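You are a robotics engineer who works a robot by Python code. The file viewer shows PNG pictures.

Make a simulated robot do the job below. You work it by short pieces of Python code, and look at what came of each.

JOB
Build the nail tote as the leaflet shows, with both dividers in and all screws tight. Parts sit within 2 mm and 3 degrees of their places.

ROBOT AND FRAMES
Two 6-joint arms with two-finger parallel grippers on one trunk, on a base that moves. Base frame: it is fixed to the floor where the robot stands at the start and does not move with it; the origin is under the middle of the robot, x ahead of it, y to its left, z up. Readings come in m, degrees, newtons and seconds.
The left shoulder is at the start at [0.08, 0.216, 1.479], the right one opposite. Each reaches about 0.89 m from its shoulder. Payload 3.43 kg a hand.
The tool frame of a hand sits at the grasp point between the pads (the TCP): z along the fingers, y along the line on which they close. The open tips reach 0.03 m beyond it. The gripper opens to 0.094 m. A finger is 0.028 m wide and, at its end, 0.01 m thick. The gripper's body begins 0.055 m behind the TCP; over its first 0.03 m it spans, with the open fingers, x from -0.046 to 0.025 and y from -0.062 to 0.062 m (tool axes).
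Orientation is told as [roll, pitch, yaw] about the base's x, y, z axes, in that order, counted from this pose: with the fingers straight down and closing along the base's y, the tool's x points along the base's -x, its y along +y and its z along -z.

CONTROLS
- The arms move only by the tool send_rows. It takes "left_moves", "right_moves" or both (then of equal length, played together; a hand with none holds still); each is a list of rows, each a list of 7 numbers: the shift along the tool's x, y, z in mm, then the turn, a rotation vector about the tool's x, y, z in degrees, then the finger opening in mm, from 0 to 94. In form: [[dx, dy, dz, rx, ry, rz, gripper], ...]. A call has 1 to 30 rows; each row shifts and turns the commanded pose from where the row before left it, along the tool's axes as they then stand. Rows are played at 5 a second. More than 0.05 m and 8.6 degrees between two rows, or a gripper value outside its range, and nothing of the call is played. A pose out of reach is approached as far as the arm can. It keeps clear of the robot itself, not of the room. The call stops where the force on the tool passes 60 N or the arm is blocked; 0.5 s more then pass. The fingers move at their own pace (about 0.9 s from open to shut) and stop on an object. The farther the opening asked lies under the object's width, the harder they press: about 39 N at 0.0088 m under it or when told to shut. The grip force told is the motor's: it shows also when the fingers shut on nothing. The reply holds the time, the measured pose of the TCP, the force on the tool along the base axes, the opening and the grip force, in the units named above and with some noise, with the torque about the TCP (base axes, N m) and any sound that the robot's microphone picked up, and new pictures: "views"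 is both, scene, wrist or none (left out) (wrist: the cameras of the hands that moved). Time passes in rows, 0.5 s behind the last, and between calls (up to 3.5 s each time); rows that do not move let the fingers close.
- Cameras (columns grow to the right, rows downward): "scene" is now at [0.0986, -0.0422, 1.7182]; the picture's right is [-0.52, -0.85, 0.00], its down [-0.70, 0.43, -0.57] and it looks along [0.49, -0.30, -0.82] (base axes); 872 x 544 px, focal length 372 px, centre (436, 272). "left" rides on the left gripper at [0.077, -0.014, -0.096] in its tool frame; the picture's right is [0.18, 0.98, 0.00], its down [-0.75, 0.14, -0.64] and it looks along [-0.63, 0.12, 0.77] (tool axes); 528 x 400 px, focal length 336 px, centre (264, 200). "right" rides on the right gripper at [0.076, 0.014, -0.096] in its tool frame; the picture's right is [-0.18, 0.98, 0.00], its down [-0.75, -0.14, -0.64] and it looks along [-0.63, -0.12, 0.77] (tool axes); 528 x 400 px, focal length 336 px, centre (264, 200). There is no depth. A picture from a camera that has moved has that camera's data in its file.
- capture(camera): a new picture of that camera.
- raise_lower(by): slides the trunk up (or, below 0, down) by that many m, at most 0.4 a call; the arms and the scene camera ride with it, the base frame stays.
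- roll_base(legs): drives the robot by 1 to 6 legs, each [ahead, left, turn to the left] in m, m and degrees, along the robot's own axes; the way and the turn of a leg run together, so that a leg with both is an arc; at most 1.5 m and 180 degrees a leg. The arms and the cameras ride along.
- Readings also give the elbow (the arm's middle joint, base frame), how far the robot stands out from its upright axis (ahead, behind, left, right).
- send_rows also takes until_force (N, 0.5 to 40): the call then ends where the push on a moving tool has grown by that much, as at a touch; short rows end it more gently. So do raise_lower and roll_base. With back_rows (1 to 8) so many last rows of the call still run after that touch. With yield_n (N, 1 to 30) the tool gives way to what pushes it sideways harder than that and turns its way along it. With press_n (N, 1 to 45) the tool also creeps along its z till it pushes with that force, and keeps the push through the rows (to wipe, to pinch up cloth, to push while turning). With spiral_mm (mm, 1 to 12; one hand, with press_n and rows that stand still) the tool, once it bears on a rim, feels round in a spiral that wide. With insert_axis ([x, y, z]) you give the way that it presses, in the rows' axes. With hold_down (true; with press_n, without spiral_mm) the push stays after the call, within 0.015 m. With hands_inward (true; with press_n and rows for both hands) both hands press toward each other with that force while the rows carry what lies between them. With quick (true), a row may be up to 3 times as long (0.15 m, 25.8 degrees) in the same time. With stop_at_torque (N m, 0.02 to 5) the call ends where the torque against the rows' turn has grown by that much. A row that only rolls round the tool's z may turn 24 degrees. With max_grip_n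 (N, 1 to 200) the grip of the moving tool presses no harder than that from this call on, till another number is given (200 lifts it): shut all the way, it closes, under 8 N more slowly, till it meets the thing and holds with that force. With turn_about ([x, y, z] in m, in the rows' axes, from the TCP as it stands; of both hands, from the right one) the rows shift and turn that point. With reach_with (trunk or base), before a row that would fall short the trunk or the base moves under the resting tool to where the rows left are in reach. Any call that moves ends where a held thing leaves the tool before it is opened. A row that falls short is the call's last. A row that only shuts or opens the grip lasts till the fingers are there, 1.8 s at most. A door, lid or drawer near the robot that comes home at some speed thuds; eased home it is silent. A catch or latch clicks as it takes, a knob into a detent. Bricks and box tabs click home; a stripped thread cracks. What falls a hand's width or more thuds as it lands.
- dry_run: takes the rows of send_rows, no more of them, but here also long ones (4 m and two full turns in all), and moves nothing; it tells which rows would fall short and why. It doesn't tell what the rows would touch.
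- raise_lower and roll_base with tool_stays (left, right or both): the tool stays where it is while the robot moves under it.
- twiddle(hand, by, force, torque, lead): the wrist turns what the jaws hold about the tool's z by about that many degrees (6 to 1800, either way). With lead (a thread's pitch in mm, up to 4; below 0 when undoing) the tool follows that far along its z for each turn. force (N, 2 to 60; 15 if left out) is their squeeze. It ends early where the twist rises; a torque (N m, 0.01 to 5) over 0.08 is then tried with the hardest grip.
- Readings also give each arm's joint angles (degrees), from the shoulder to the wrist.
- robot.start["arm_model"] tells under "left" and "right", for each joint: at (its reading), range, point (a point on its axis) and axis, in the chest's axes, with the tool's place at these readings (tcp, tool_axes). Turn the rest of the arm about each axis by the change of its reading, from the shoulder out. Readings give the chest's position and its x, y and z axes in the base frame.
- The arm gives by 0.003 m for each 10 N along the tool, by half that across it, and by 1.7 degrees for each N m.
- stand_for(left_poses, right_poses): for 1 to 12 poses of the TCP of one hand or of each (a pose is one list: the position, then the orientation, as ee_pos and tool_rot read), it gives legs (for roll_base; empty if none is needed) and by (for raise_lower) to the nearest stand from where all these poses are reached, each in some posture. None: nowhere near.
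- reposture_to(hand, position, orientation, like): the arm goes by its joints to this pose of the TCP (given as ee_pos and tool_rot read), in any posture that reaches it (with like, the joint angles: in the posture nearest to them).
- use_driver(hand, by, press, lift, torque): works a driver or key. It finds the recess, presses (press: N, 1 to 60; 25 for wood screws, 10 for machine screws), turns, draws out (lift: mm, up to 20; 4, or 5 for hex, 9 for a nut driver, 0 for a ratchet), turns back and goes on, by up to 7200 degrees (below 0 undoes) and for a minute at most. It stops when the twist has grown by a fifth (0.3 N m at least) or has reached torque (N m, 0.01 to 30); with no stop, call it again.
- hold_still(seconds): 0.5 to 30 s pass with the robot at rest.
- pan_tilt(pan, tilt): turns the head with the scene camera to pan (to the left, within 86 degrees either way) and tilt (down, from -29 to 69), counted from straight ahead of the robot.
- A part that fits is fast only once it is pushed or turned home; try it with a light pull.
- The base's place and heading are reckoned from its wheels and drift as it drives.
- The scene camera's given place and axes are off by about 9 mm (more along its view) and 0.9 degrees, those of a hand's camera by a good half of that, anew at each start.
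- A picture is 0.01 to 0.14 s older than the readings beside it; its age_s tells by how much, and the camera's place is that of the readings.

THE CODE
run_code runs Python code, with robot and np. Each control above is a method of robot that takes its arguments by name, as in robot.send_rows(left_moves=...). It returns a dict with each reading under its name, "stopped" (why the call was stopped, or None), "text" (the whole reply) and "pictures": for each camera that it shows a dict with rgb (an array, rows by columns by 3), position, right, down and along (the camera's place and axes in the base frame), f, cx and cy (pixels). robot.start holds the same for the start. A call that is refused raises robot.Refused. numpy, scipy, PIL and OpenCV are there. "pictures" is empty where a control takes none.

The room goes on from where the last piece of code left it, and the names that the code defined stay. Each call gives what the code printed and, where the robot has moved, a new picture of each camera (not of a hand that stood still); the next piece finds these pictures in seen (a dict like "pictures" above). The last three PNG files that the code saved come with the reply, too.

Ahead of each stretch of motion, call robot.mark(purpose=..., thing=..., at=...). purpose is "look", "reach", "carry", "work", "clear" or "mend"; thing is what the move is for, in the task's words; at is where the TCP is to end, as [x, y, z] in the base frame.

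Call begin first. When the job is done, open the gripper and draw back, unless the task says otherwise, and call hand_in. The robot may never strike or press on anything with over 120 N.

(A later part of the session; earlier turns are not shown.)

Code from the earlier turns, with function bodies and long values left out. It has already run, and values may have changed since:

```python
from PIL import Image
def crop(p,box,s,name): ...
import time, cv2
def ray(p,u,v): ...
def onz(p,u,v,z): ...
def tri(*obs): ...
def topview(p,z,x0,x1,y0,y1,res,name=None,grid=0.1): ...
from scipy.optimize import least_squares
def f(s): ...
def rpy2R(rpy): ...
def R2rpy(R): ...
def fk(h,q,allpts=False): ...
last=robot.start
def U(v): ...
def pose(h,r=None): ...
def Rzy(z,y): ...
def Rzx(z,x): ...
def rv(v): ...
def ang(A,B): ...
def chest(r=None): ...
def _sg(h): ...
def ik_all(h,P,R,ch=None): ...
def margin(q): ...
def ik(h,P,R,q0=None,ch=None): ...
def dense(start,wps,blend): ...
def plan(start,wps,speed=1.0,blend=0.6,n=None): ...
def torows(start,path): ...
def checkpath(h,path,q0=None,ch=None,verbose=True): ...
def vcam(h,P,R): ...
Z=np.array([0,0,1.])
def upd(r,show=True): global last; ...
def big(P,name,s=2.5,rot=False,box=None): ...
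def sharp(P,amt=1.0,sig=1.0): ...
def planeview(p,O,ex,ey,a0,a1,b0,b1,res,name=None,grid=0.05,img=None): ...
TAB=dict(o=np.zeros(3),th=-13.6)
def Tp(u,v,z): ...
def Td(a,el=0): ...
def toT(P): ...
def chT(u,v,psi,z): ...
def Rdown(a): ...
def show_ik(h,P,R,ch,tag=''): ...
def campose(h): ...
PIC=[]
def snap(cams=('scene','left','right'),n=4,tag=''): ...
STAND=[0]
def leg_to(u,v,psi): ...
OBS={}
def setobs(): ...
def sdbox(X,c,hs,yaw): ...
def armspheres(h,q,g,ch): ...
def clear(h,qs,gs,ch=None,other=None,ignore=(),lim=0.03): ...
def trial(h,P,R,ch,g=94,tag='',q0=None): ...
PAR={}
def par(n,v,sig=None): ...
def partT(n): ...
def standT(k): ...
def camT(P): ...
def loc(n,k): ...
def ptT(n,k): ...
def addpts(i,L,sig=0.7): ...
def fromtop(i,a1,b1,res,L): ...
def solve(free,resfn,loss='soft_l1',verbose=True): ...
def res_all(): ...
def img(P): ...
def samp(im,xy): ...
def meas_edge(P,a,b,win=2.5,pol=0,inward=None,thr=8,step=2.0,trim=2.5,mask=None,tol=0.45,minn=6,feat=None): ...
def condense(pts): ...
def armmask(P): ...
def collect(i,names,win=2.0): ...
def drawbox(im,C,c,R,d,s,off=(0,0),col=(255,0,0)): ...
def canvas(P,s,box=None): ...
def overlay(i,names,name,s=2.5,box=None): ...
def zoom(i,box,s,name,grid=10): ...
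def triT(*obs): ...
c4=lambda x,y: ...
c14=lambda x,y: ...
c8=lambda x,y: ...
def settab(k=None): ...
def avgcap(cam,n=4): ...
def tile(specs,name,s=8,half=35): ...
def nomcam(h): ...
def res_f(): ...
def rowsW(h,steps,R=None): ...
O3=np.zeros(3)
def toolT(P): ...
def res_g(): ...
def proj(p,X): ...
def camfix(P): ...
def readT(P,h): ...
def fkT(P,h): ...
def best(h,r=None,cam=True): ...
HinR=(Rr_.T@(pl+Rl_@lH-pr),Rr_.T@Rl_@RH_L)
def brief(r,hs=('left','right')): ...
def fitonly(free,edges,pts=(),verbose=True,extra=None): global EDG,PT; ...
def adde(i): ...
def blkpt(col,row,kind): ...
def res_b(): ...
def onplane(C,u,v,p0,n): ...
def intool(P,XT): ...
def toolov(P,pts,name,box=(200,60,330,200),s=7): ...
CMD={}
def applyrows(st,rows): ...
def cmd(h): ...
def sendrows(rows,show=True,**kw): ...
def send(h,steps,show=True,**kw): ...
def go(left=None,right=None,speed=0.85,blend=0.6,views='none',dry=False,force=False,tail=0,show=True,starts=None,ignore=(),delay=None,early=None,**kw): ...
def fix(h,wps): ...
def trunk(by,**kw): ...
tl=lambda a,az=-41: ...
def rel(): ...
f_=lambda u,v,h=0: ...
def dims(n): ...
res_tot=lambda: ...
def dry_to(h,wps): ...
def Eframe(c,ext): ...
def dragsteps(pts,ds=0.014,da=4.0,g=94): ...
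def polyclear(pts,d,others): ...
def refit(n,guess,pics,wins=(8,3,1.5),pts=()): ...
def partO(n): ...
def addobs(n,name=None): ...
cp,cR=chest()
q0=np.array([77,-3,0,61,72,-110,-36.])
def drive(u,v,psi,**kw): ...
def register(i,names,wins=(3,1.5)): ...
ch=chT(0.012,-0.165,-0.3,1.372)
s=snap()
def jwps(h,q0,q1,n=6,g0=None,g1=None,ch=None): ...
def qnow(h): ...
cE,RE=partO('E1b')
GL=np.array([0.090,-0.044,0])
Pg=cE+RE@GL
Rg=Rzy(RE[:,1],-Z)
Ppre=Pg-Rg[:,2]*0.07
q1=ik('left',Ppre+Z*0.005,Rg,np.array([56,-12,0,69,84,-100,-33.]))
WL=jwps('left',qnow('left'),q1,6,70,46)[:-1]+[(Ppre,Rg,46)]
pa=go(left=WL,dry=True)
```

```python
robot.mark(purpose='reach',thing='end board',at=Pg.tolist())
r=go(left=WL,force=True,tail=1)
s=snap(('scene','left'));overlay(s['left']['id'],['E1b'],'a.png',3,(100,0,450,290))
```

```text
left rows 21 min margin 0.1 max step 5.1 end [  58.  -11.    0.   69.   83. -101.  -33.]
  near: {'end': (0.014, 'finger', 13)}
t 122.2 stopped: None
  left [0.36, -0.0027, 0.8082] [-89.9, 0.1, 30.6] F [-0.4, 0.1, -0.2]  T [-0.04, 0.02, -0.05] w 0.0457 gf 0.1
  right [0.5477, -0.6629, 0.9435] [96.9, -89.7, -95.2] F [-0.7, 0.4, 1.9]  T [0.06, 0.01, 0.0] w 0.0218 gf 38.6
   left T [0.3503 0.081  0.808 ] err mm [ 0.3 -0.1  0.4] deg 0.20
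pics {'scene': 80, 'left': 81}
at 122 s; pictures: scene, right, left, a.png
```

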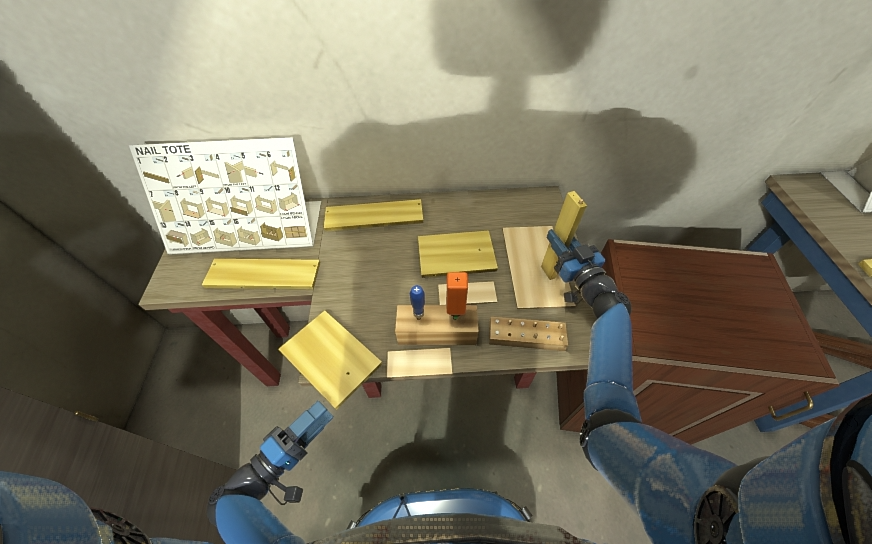

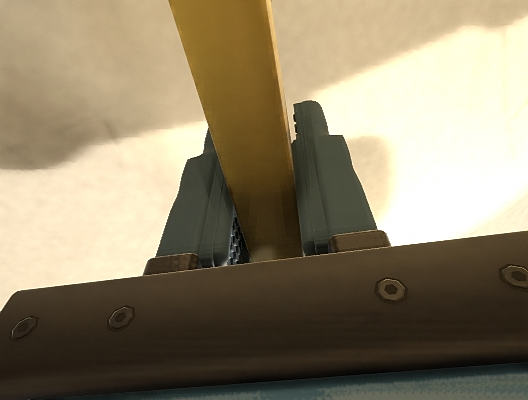

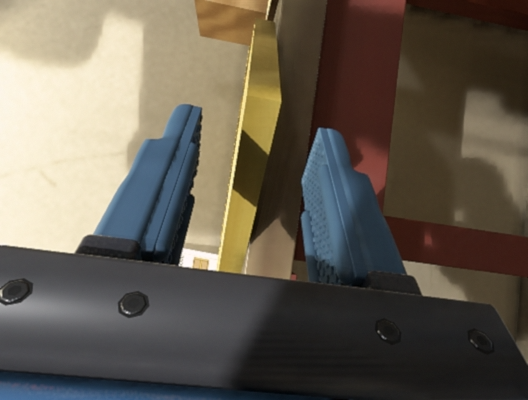

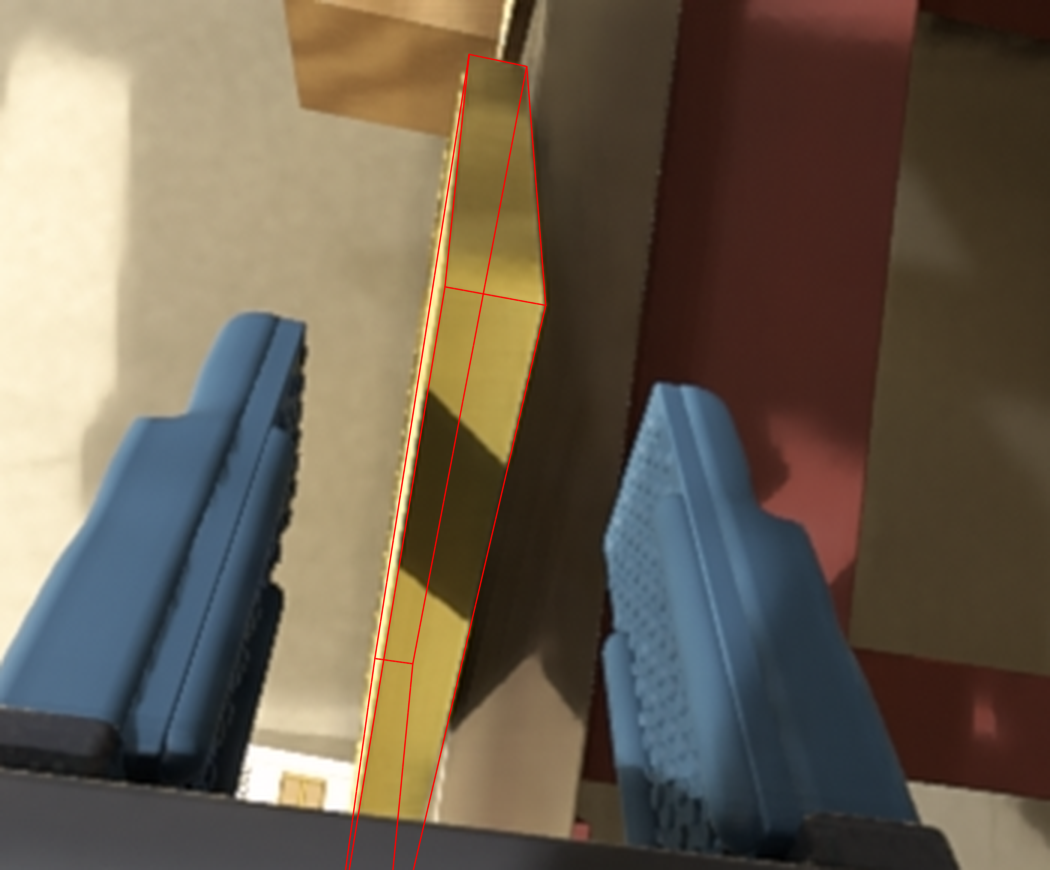

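```python
r=go(left=[(Pg-Rg[:,2]*0.012,Rg,40)],speed=0.5,show=False,ignore=('end','table'))
r=go(left=[(Pg,Rg,40)],speed=0.1,until_force=4,ignore=('end','table'))
s=snap(('left',));overlay(s['left']['id'],['E1b'],'a.png',3,(100,0,450,290))
r=send('left',[(O3,O3,0)]*3)
s=snap(('scene','left'));overlay(s['left']['id'],['E1b'],'b.png',3,(100,0,450,290))
```

```text
left rows 4 min margin 28.0 max step 1.1 end [ 39. -12.   0.  69.  93. -85. -33.]
t 125.3 stopped: None
  left [0.3948, -0.0635, 0.8082] [-90.1, 0.1, 30.5] F [-0.1, 0.1, -0.8]  T [0.02, -0.02, 0.03] w 0.0401 gf 0.0
  right [0.5478, -0.6629, 0.9435] [97.0, -89.6, -95.4] F [0.7, 0.0, 0.8]  T [0.05, 0.03, 0.0] w 0.0218 gf 39.4
   left T [0.399  0.0308 0.808 ] err mm [ 0.1 -0.2  0.4] deg 0.12
pics {'left': 82}
t 126.6 stopped: None
  left [0.3947, -0.0633, 0.8077] [-90.1, 0.1, 30.5] F [0.1, -0.3, -0.1] [-0.07, -0.05, -0.08] T [0.12, 0.05, 0.06] w 0.019 gf 39.2
  right [0.5478, -0.663, 0.9435] [96.8, -89.6, -95.3] F [0.0, 0.7, 1.5] [-0.28, -0.02, 1.09] T [0.04, -0.01, -0.01] w 0.0218 gf 39.5
pics {'scene': 83, 'left': 84}
at 127 s; pictures: scene, left, a.png, b.png
```

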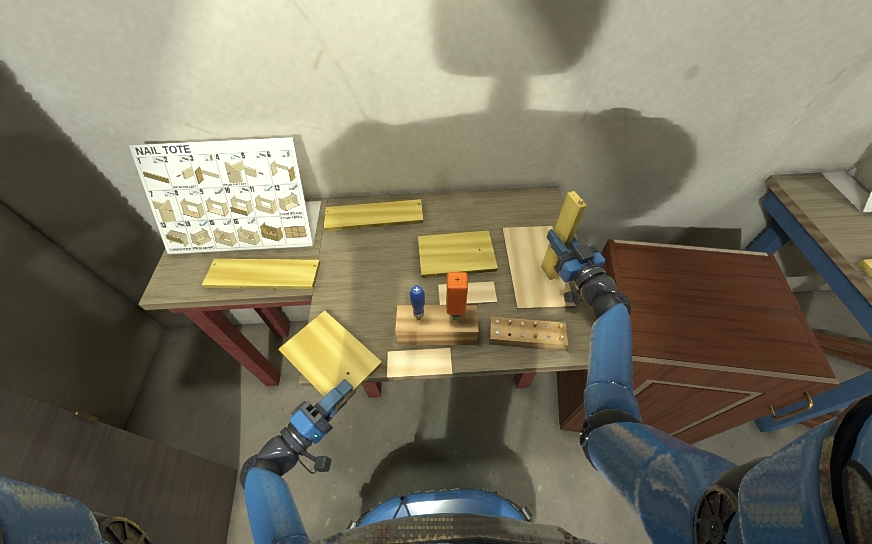

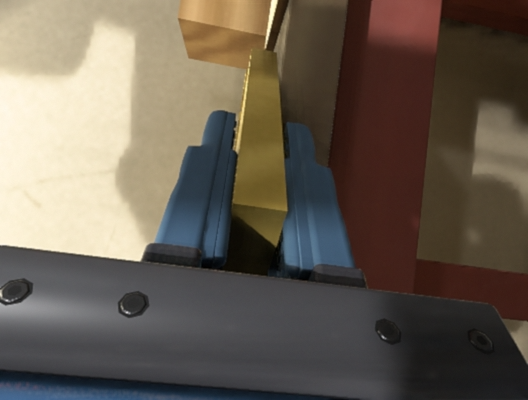

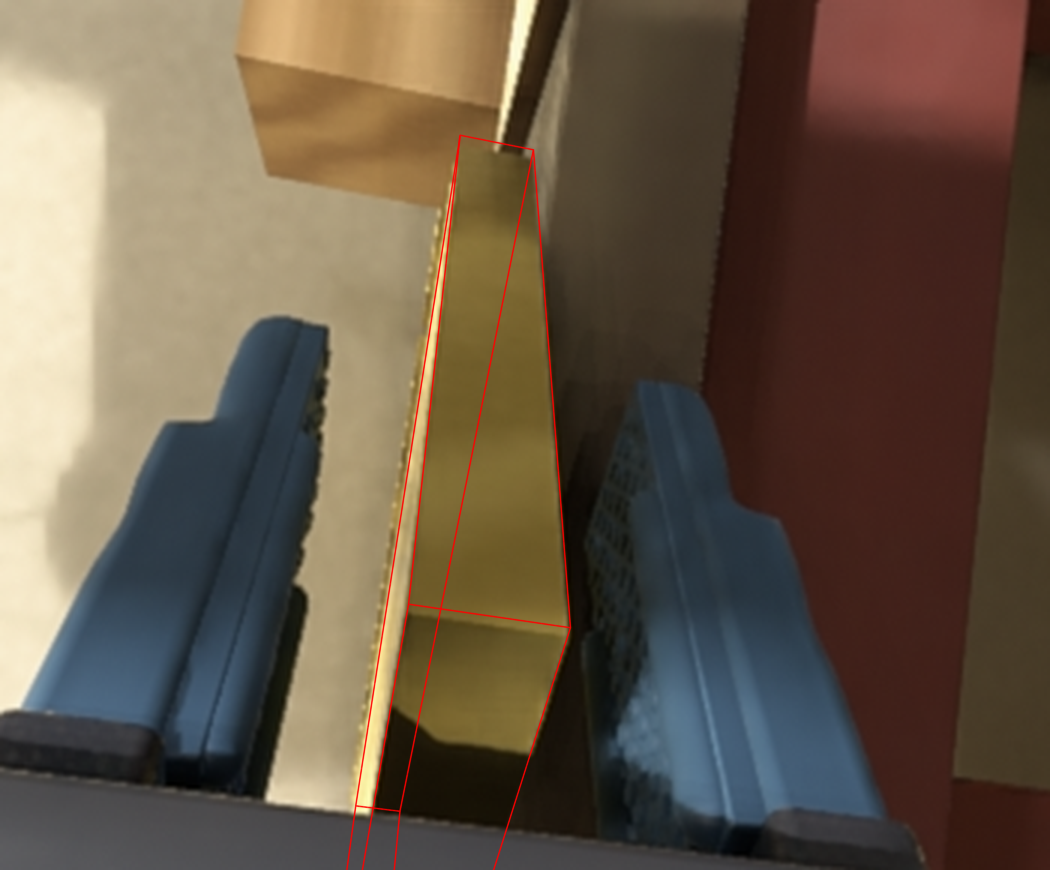

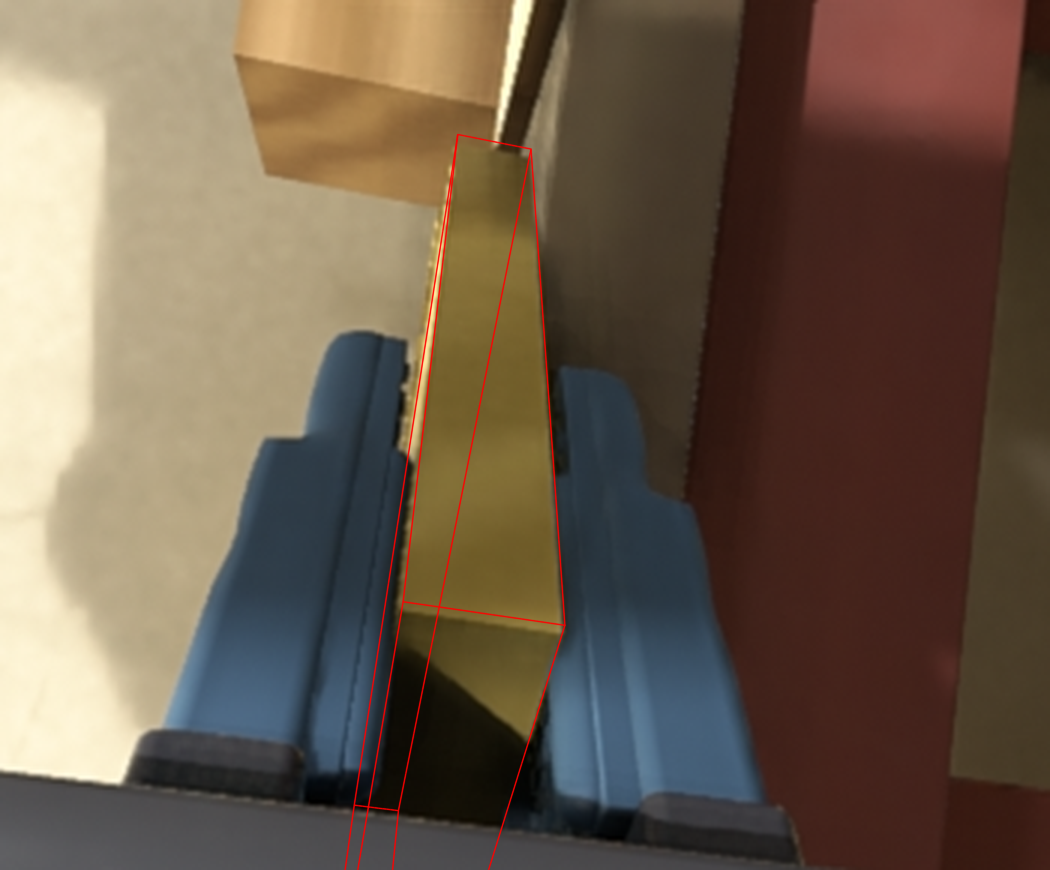

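```python
pL,RL_=best('left');EinL=(RL_.T@(cE-pL)+[-0.001,0,0],RL_.T@RE);print(EinL)
def Lpose_for_E(dow,ext,gap):
    RE2=Rzx(Z,Td(ext+180));c2=dow+Z*(0.0075+gap)-RE2[:,0]*0.093
    R=RE2@EinL[1].T;return c2-R@EinL[0],R
del OBS['end']
Rpl=Rzy(Td(16-90),-Z)
robot.mark(purpose='carry',thing='end board',at=Lpose_for_E(Tp(0.6793,-0.5174,1.0757),16,0)[0].tolist())
p,R=cmd('left')
WL=[(p+Z*0.035-Td(0)*0.003,R),(Tp(0.56,0.02,0.98),Rpl)]
r=go(left=WL,speed=0.6,ignore=('table',),tail=1)
s=snap(('scene','left'))
def ovheld(i,h,rel,d,name,s=3,box=None,extra=()):
    P=PIC[i];im,off=canvas(P,s,box)
    if P['cam']==h: C=camfix(nomcam(h));c,R=rel
    else:
        C=camT(P);p,Rr=readT(P,h);c,R=p+Rr@rel[0],Rr@rel[1]
    drawbox(im,C,c,R,d,s,off)
    for X in extra: cv2.drawMarker(im,tuple(((proj(C,c+R@X)-off)*s).astype(int).tolist()),(255,0,0),cv2.MARKER_CROSS,10,1)
    Image.fromarray(im).save(name)
ovheld(s['left']['id'],'left',EinL,dims('E'),'a.png',3,(100,0,450,290));ovheld(s['scene']['id'],'left',EinL,dims('E'),'b.png',5,(230,190,430,360),[[0.0667,0,0.0075]])
```

```text
(array([-0.0911,  0.    ,  0.044 ]), array([[ 1.    ,  0.0009,  0.0001],
       [ 0.0001,  0.0018, -1.    ],
       [-0.0009,  1.    ,  0.0018]]))
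left rows 10 min margin 18.8 max step 6.0 end [ 23.  15.   0.  72.  90. -96.  -3.]
t 129.2 stopped: None
  left [0.5489, -0.1138, 0.9809] [-89.9, 0.4, 2.3] F [-0.7, -0.5, -1.9]  T [0.1, 0.14, 0.02] w 0.019 gf 39.3
  right [0.548, -0.6629, 0.9435] [85.7, -89.6, -83.9] F [-0.7, 1.0, 0.8]  T [-0.01, 0.08, 0.02] w 0.0218 gf 39.4
   left T [0.5609 0.019  0.9806] err mm [ 0.6 -1.2  0.6] deg 0.27
pics {'scene': 85, 'left': 86}
at 129 s; pictures: scene, right, left, a.png, b.png
```

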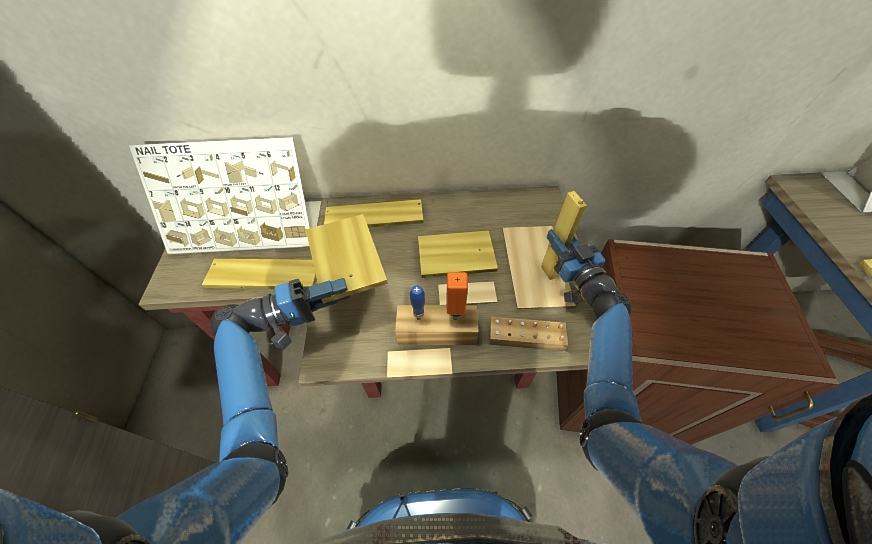

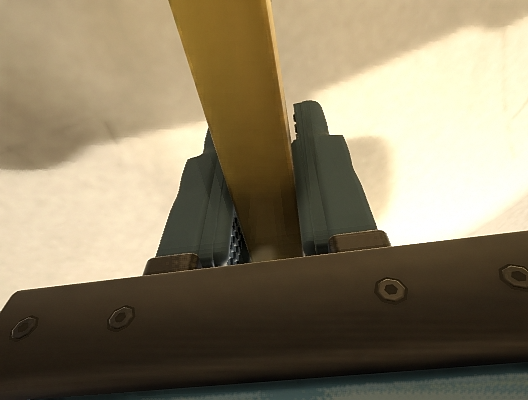

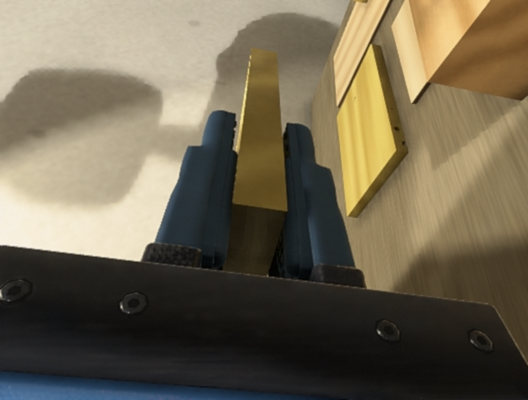

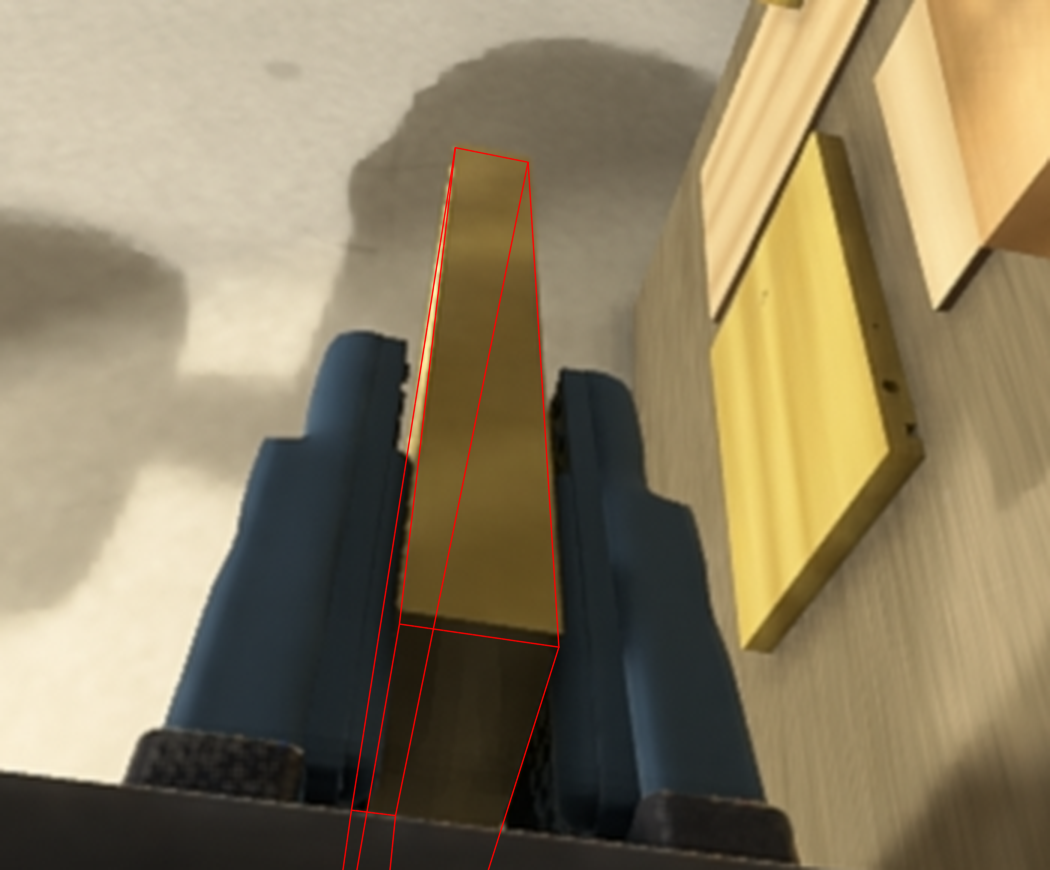

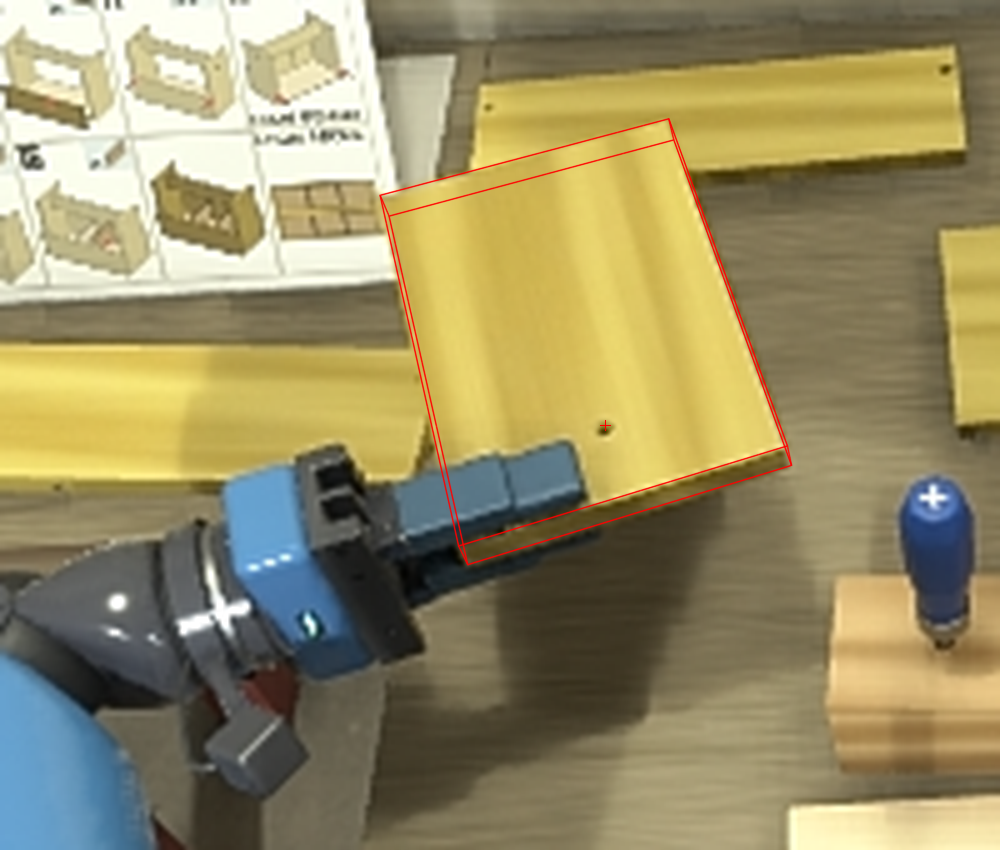

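```python
r=drive(0.116,-0.295,-0.3,tool_stays='right')
r=trunk(0.133,tool_stays='right')
s=snap();register(s['scene']['id'],['E2','S1','S2','B','D1b','D2'])
print(toT(best('right')[0]),toT(best('left')[0]))
pr,Rr_=best('right');DinR=np.array([-0.134,-0.0007,-0.0118]);dow=pr+Rr_@DinR;print(toT(dow))
def oT(X): Rs,t=standT(STAND[0]);return Rs@X+t
im=zoom(s['scene']['id'],(485,250,545,300),14,None);C=camT(s['scene'])
for X in (dow+Z*0.0095,dow+Rr_[:,2]*0.026): cv2.drawMarker(im,tuple(((proj(C,oT(X))-(485,250))*14).astype(int).tolist()),(255,0,0),cv2.MARKER_CROSS,14,1)
Image.fromarray(im).save('a.png')
```

```text
t 133.1 stopped: None
  left [0.6164, -0.2596, 0.9789] [-90.0, 0.2, 2.6] F [0.6, -0.4, -3.2]  T [0.1, 0.17, 0.0] w 0.019 gf 38.5
  right [0.5469, -0.6644, 0.9431] [68.8, -89.5, -66.9] F [-1.8, 0.9, 2.1]  T [0.1, 0.07, 0.0] w 0.0218 gf 39.4
base [ 0.1132 -0.2954  1.3716] -0.15961278987675698
t 135.6 stopped: None
  left [0.6184, -0.261, 1.1126] [-89.9, 0.2, 2.7] F [0.7, 0.4, -2.3]  T [0.1, 0.19, 0.01] w 0.019 gf 38.5
  right [0.5469, -0.664, 0.943] [108.2, -89.7, -106.2] F [-1.4, -0.2, 2.7]  T [-0.03, -0.08, -0.04] w 0.0218 gf 39.2
chest [ 0.1121 -0.2958  1.5042]
pics {'scene': 87, 'left': 88, 'right': 89}
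rms 0.37
st5 [ 0.001  -0.0015  0.217 ] +- [0.0002 0.0005 0.0344]
[ 0.6897 -0.5153  0.943 ] [ 0.6629 -0.1073  1.1125]
[ 0.6784 -0.5196  1.077 ]
at 136 s; pictures: scene, right, left, a.png
```

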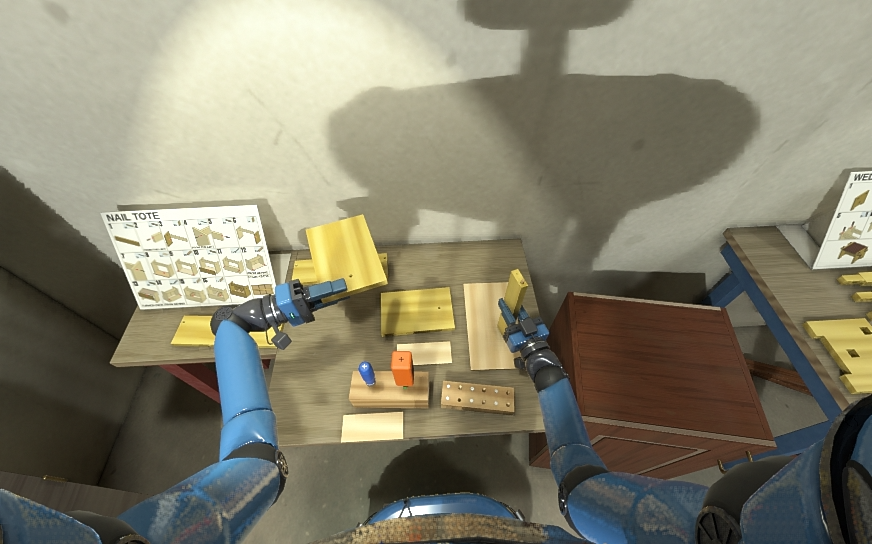

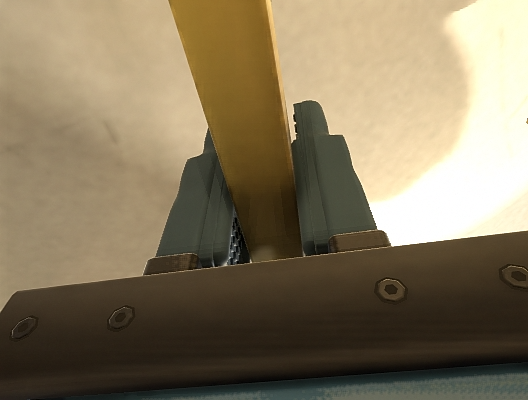

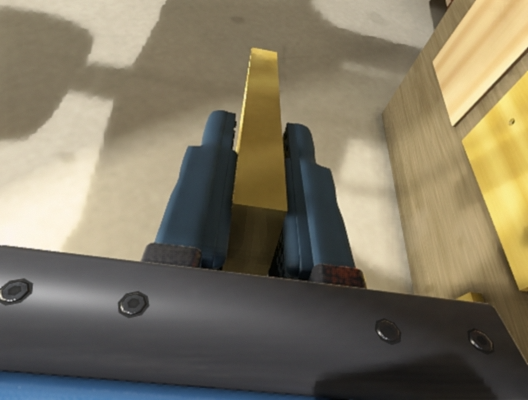

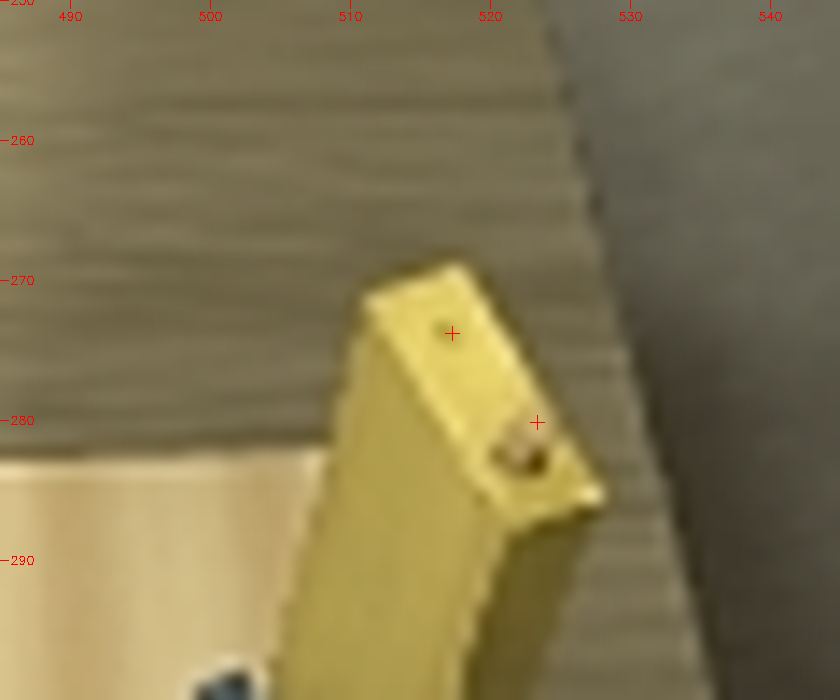

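```python
yawR=np.degrees(np.arctan2(Rr_[1,2],Rr_[0,2]))-TAB['th'];print(yawR)
Pp,Rp=Lpose_for_E(dow,yawR+0.2,0.022)
p,R=cmd('left')
WL=[(Tp(0.67,-0.32,1.125),Rp),(Pp+Z*0.012-Rp[:,2]*0.05,Rp),(Pp,Rp)]
r=go(left=WL,speed=0.6,tail=1,ignore=('handle',))
s=snap()
zoom(s['left']['id'],(200,30,380,230),5,'a.png',20)
ovheld(s['scene']['id'],'left',EinL,dims('E'),'b.png',6,(430,170,590,330),[[0.0667,0,0.0075]])
```

```text
15.810773350070422
left rows 14 min margin 21.1 max step 5.6 end [-25.  19.   0.  66.  95. -49.  -7.]
t 138.9 stopped: None
  left [0.5358, -0.6211, 1.1079] [-89.9, 0.1, 2.1] F [-0.1, -0.5, -2.4]  T [0.08, 0.2, -0.02] w 0.019 gf 38.5
  right [0.5466, -0.664, 0.943] [107.8, -89.8, -105.8] F [-0.2, -0.4, 0.9]  T [0.04, -0.02, 0.01] w 0.0218 gf 39.2
   left T [ 0.6686 -0.4768  1.1074] err mm [0.5 0.  1. ] deg 0.25
pics {'scene': 90, 'left': 91, 'right': 92}
at 139 s; pictures: scene, left, a.png, b.png
```

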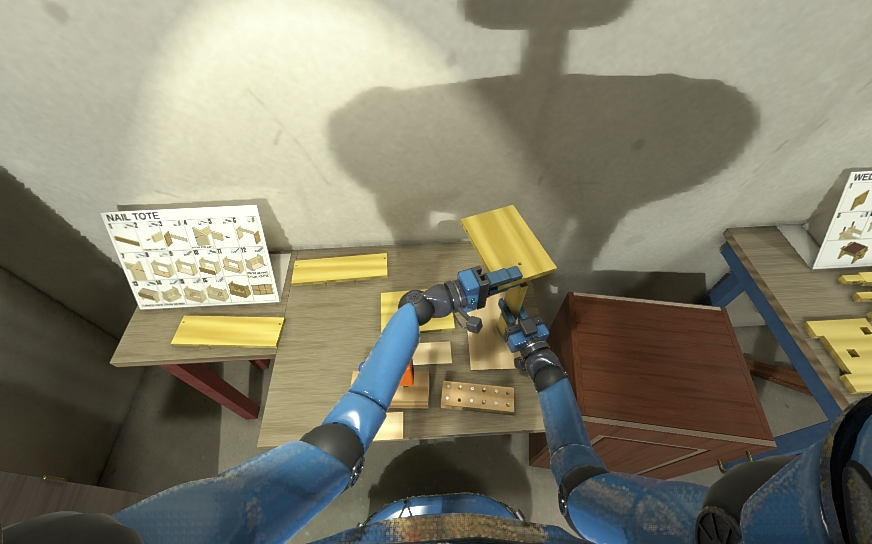

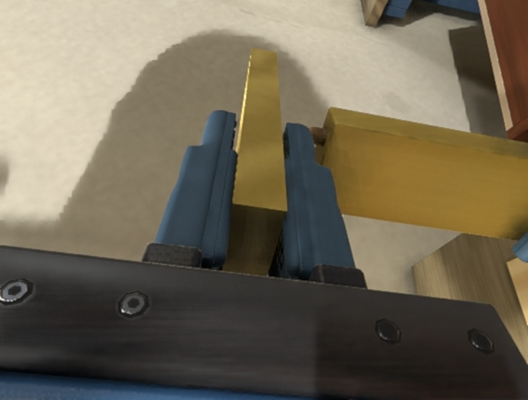

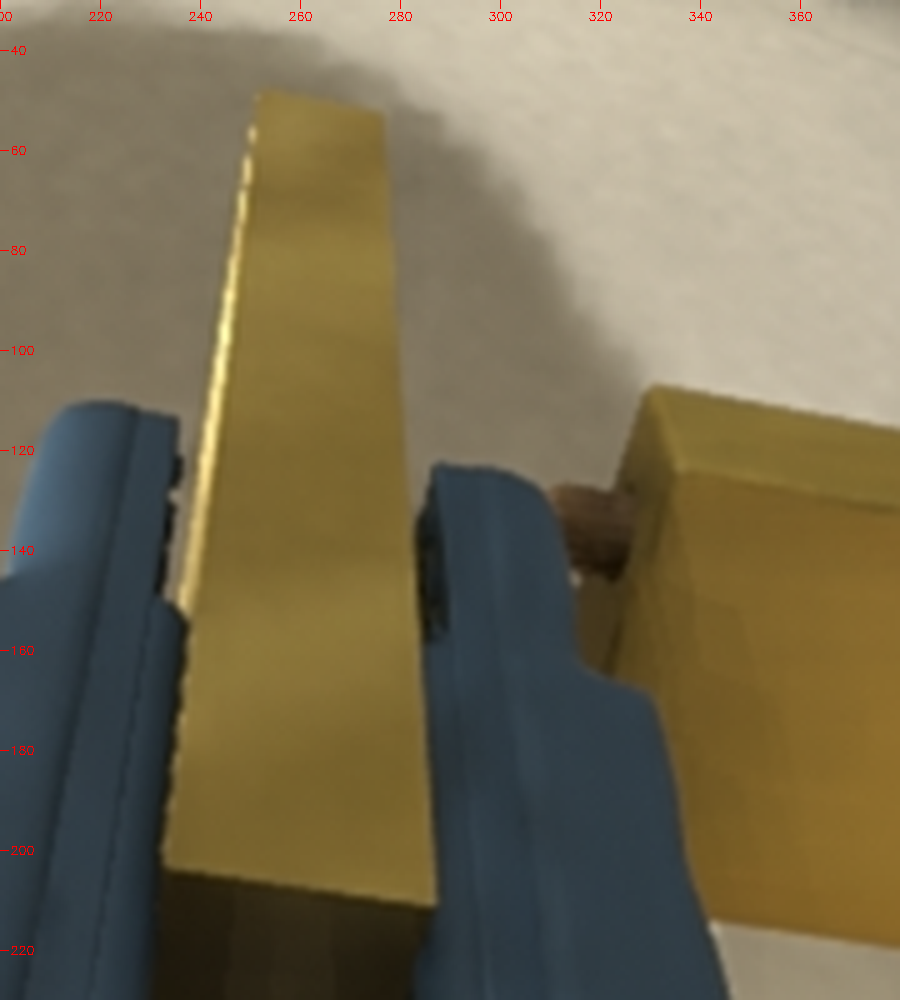

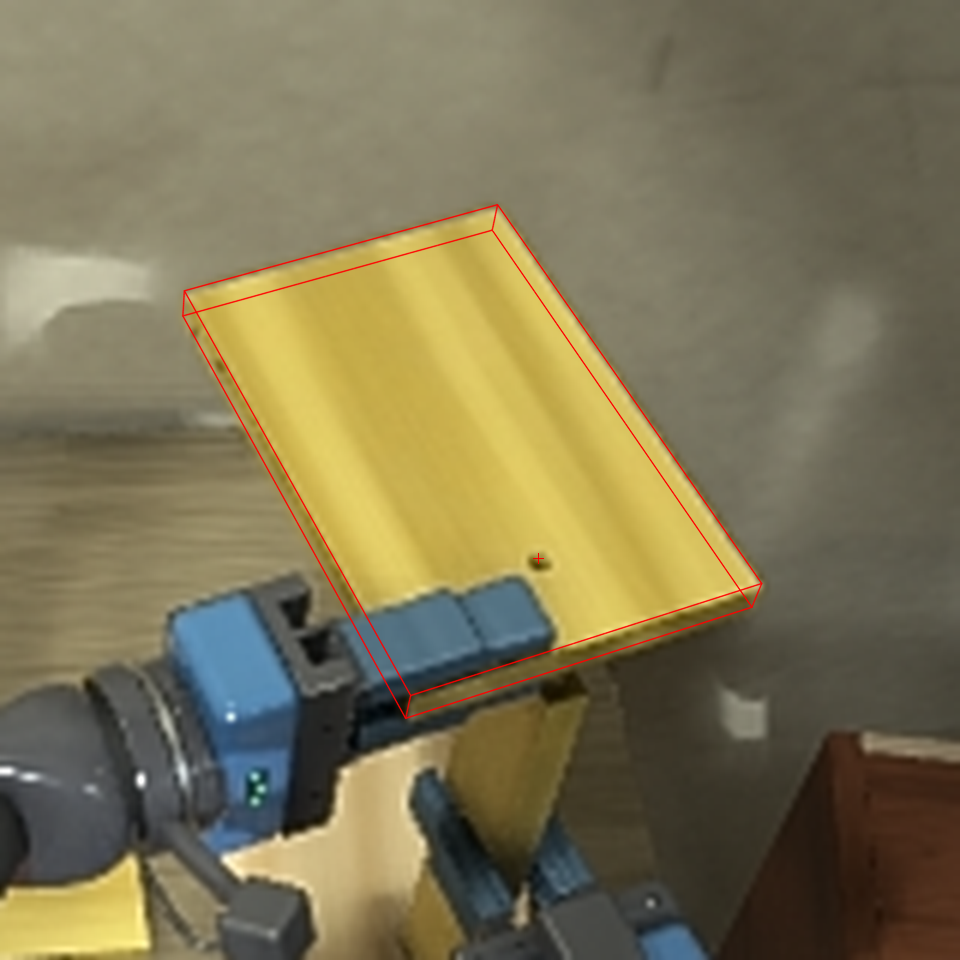

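```python
BOXE=[(a,b) for a in [(x,y,z) for x in(-1,1) for y in(-1,1) for z in(-1,1)] for b in [(x,y,z) for x in(-1,1) for y in(-1,1) for z in(-1,1)] if a<b and sum(i!=j for i,j in zip(a,b))==1]
def visedges(C,c,R,d,ming=0.04):
    o=R.T@(C['position']-c);d=np.array(d)/2;out=[]
    for a,b in BOXE:
        ax=[k for k in range(3) if a[k]==b[k]];m=(np.array(a)+b)/2*d;v=U(o-m)
        f=[v[k]*a[k] for k in ax]
        if max(f)>0 and not (0<min(f)<ming): out.append((a,b))
    return out
def bluemask(P,dil=7):
    a=cv2.GaussianBlur(img(P),(0,0),0.8);H,W=a.shape[:2]
    bl=(a[...,2]>a[...,0]*0.9)&(a[...,0]<170)
    m=cv2.dilate(bl.astype(np.uint8),np.ones((dil,dil)))==0
    if P['cam']!='scene':
        yy,xx=np.mgrid[:H,:W];m&=~(yy>(240+xx*0.118 if P['cam']=='left' else 285-xx*0.115))
    return m
def clipedge(C,A,B,zmin=0.03):
    za,zb=(A-C['position'])@C['along'],(B-C['position'])@C['along']
    if max(za,zb)<zmin: return None
    if za<zmin: A=A+(B-A)*(zmin-za)/(zb-za)
    if zb<zmin: B=B+(A-B)*(zmin-zb)/(za-zb)
    return A,B
def lineres(C,A,B,pts):
    n=np.cross(A-C['position'],B-C['position']);l=np.array([n@C['right'],n@C['down'],n@C['along']])
    return ((pts[:,0]-C['cx'])*l[0]+(pts[:,1]-C['cy'])*l[1]+C['f']*l[2])/np.hypot(l[0],l[1])
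def fitbox(views,c0,R0,d,sig=(.002,.002,.002,.5,.5,.5),wins=(4,2),pts=(),thr=4,skip=None,verbose=True,name=None,s=3,boxes=None):
    """views: [(picture, camera in the frame of c0)]; sig in the box's own axes; pts: (view index, local point, u, v)"""
    sig=np.array(sig,float);d=np.array(d);x=np.zeros(6);mks=[bluemask(P) for P,C in views]
    T=lambda x:(c0+R0@(x[:3]*sig[:3]),R0@rv(x[3:]*sig[3:]))
    for w in wins:
        c,R=T(x);M=[]
        for k,(P,C) in enumerate(views):
            for a,b in visedges(C,c,R,d):
                if skip and skip(k,a,b): continue
                e=clipedge(C,c+R@(d/2*a),c+R@(d/2*b))
                if e is None: continue
                pa,pb=proj(C,np.array(e));p_=meas_edge(P,pa,pb,w if P['cam']!='scene' else min(w,2.0 if w>2 else 1.5),0,None,thr,mask=mks[k],step=1.5)
                if p_ is not None: M.append((k,np.array(a),np.array(b),condense(p_),0.25+0.6/np.sqrt(len(p_))))
        def res(x):
            c,R=T(x);r=[lineres(views[k][1],c+R@(d/2*a),c+R@(d/2*b),p_)/sg for k,a,b,p_,sg in M]+[(proj(views[k][1],c+R@np.array(X))-[u,v])/0.4 for k,X,u,v in pts]
            return np.concatenate(r) if r else np.zeros(1)
        def f(x):
            r=res(x);return np.concatenate([np.sign(r)*np.sqrt(4*np.log1p((r/2)**2)),x]) if w==wins[-1] else np.concatenate([np.sign(r)*np.sqrt(8*(np.sqrt(1+(r/2)**2)-1)),x])
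        so=least_squares(f,x);x=so.x
    c,R=T(x)
    if verbose: print('edges',[sum(m[0]==k for m in M) for k in range(len(views))],'rms %.2f'%np.sqrt(np.mean(res(x)**2)),'shift mm/deg',(x*sig*[1e3,1e3,1e3,1,1,1]).round(2),'+-',(np.sqrt(np.diag(np.linalg.inv(so.jac.T@so.jac)))*sig*[1e3,1e3,1e3,1,1,1]).round(2))
    if name:
        ims=[]
        for k,(P,C) in enumerate(views):
            bx=boxes[k] if boxes else None
            if bx is None:
                uv=proj(C,c+(np.array([e[0] for e in BOXE]+[(1,1,1)])*d/2)@R.T);H,W=P['rgb'].shape[:2]
                bx=(int(max(uv[:,0].min()-12,0)),int(max(uv[:,1].min()-12,0)),int(min(uv[:,0].max()+12,W)),int(min(uv[:,1].max()+12,H if P['cam']=='scene' else 300)))
            sc=min(700/(bx[3]-bx[1]),1500/len(views)/(bx[2]-bx[0]),8);im,off=canvas(P,sc,bx);drawbox(im,C,c,R,d,sc,off)
            for m in M:
                if m[0]==k:
                    for p_ in m[3]: cv2.circle(im,tuple(((p_-off)*sc).astype(int).tolist()),3,(0,0,255),-1)
            ims.append(im)
        h=max(i.shape[0] for i in ims);Image.fromarray(np.hstack([np.pad(i,((0,h-i.shape[0]),(0,4),(0,0))) for i in ims])).save(name)
    return c,R
def camO(P,tool=None):
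    """camera in the odometry frame; a hand camera is placed by the best estimate of its tool"""
    if P['cam']=='scene' or tool is None: return camfix(P)
    N=camfix(nomcam(P['cam']));p,R=tool
    return dict(N,position=p+R@N['position'],right=R@N['right'],down=R@N['down'],along=R@N['along'])
DE=np.array([0.210,0.140,0.015]);DH=np.array([0.270,0.050,0.018]);DS=np.array([0.300,0.090,0.015])
TL_=best('left');TR_=best('right')
VW=[(s['left'],camO(s['left'],TL_)),(s['right'],camO(s['right'],TR_)),(s['scene'],camO(s['scene']))]
cE1,RE1=fitbox(VW,TL_[0]+TL_[1]@EinL[0],TL_[1]@EinL[1],DE,name='a.png',pts=[(2,[0.0667,0,0.0075],430+538.5/6,170+562.5/6)])
cH1,RH1=fitbox(VW,TR_[0]+TR_[1]@HinR[0],TR_[1]@HinR[1],DH,name='b.png',sig=(.001,.002,.002,.5,.5,.5))
print('dowel top in end frame',(RE1.T@(cH1+RH1@[0.135,-0.013,0]-cE1)*1000).round(1),'pilot',(RE1.T@(cH1+RH1@[0.135,0.013,0]-cE1)*1000).round(1));print(RE1.T@RH1)
```

```text
edges [4, 1, 6] rms 1.77 shift mm/deg [ 1.39 -0.6  -0.05 -0.19 -0.05  0.1 ] +- [0.2  0.33 0.44 0.12 0.24 0.18]
edges [6, 1, 2] rms 2.16 shift mm/deg [-0.51 -0.21 -0.73 -0.2   0.45  0.23] +- [0.2  0.28 0.18 0.35 0.16 0.16]
dowel top in end frame [ 91.1   1.7 -31.8] pilot [ 65.1   2.  -31.8]
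[[-0.003  -0.9999 -0.0114]
 [ 0.0017  0.0114 -0.9999]
 [ 1.     -0.003   0.0017]]
at 139 s; pictures: a.png, b.png
```

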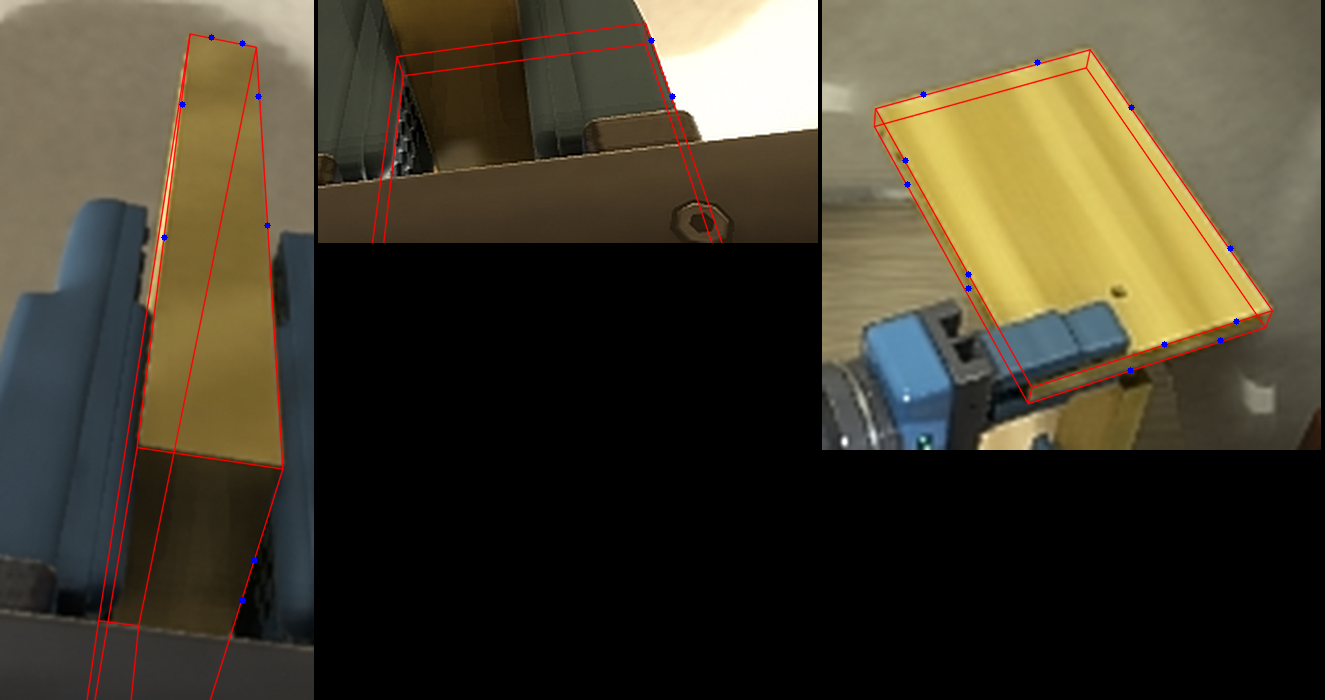

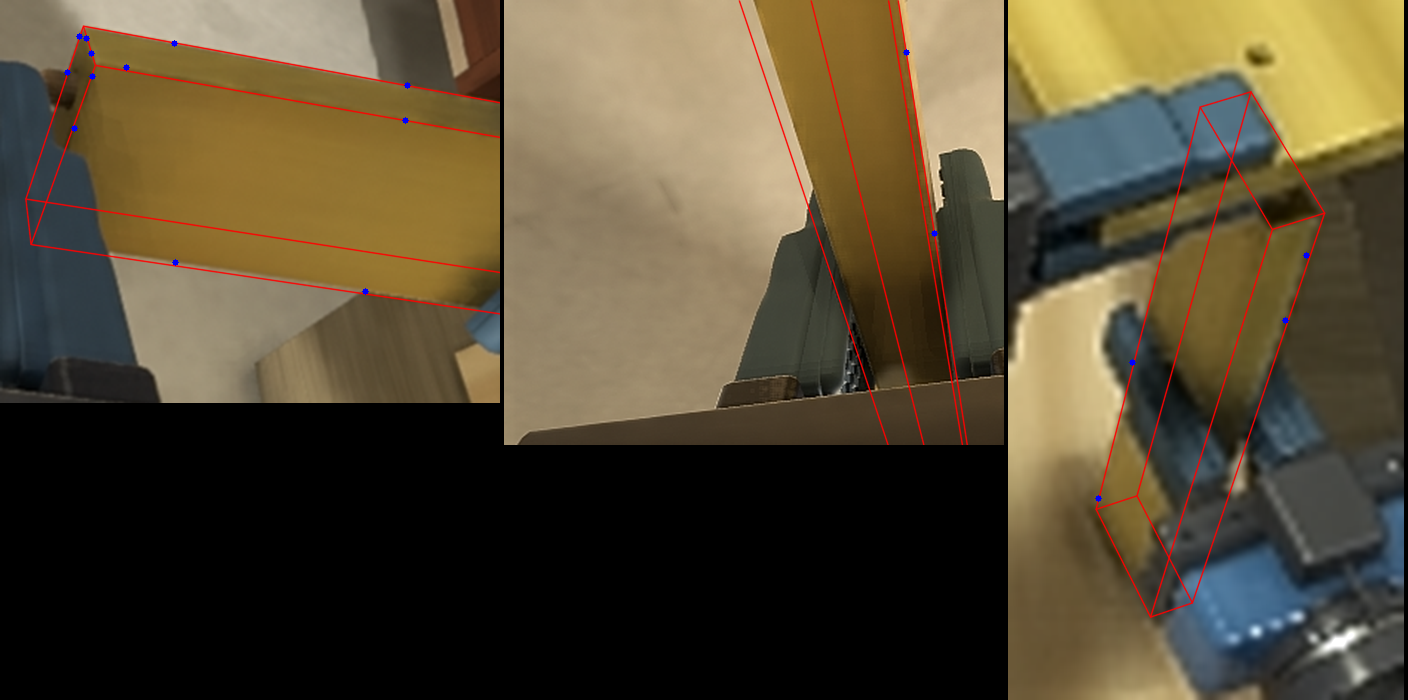

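```python
def az(v): return np.degrees(np.arctan2(v[1],v[0]))-TAB['th']
print('end yaw',az(-RE1[:,0]),'handle',az(RH1[:,1]),'R',az(TR_[1][:,2]),'tilts',RE1[:,2],RH1[:,0])
EinL=(TL_[1].T@(cE1-TL_[0]),TL_[1].T@RE1)
ztopH=(cH1+RH1@[0.135,-0.013,0])[2]
def gapE():
    p,R=best('left');c=p+R@EinL[0];Rb=R@EinL[1];g=(c+Rb@[0.093,0,-0.0075])[2]-ztopH
    print('gap mm %.1f'%(g*1000),'tilt',np.degrees(Rb[:2,2]).round(2),'yaw %.2f'%az(-Rb[:,0]));return g
g=gapE()
robot.mark(purpose='work',thing='end board',at=(TL_[0]-Z*g).tolist())
dxy=RE1@[-0.0016,0.0013,0]
r=send('left',[(dxy-Z*0.006,O3,0),(-Z*0.004,O3,0)],show=False);gapE()
r=send('left',[(-Z*0.002,O3,0)]*7,until_force=4);gapE()
s=snap(('left',));zoom(s['left']['id'],(220,60,380,220),5,'a.png',20)
```

```text
end yaw 15.95710504188493 handle 15.307810065544905 R 15.80889024202823 tilts [ 0.0019 -0.0065  1.    ] [ 0.005  -0.0081  1.    ]
gap mm 24.3 tilt [ 0.11 -0.37] yaw 15.96
gap mm 14.0 tilt [ 0.13 -0.36] yaw 15.94
t 141.7 stopped: stopped in row 7 (left hand): the force on the tool changed by as much as was asked; the commanded pose now lies on the row's line, as far along as the tool got
  left [0.536, -0.6222, 1.087] [-89.8, -0.1, 2.1] F [0.4, 0.2, -3.3]  T [0.15, 0.16, 0.01] w 0.019 gf 39.5
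  right [0.5465, -0.6646, 0.9431] [101.0, -89.5, -99.1] F [-0.6, 0.4, 2.4]  T [-0.04, 0.03, 0.0] w 0.0218 gf 38.7
  > stopped in row 7 (left hand): the force on the tool changed by as much as was asked; the commanded pose now lies on the row's line, as far along as the tool got
gap mm 3.6 tilt [ 0.02 -0.52] yaw 15.96
pics {'left': 93}
at 142 s; pictures: scene, right, left, a.png
```

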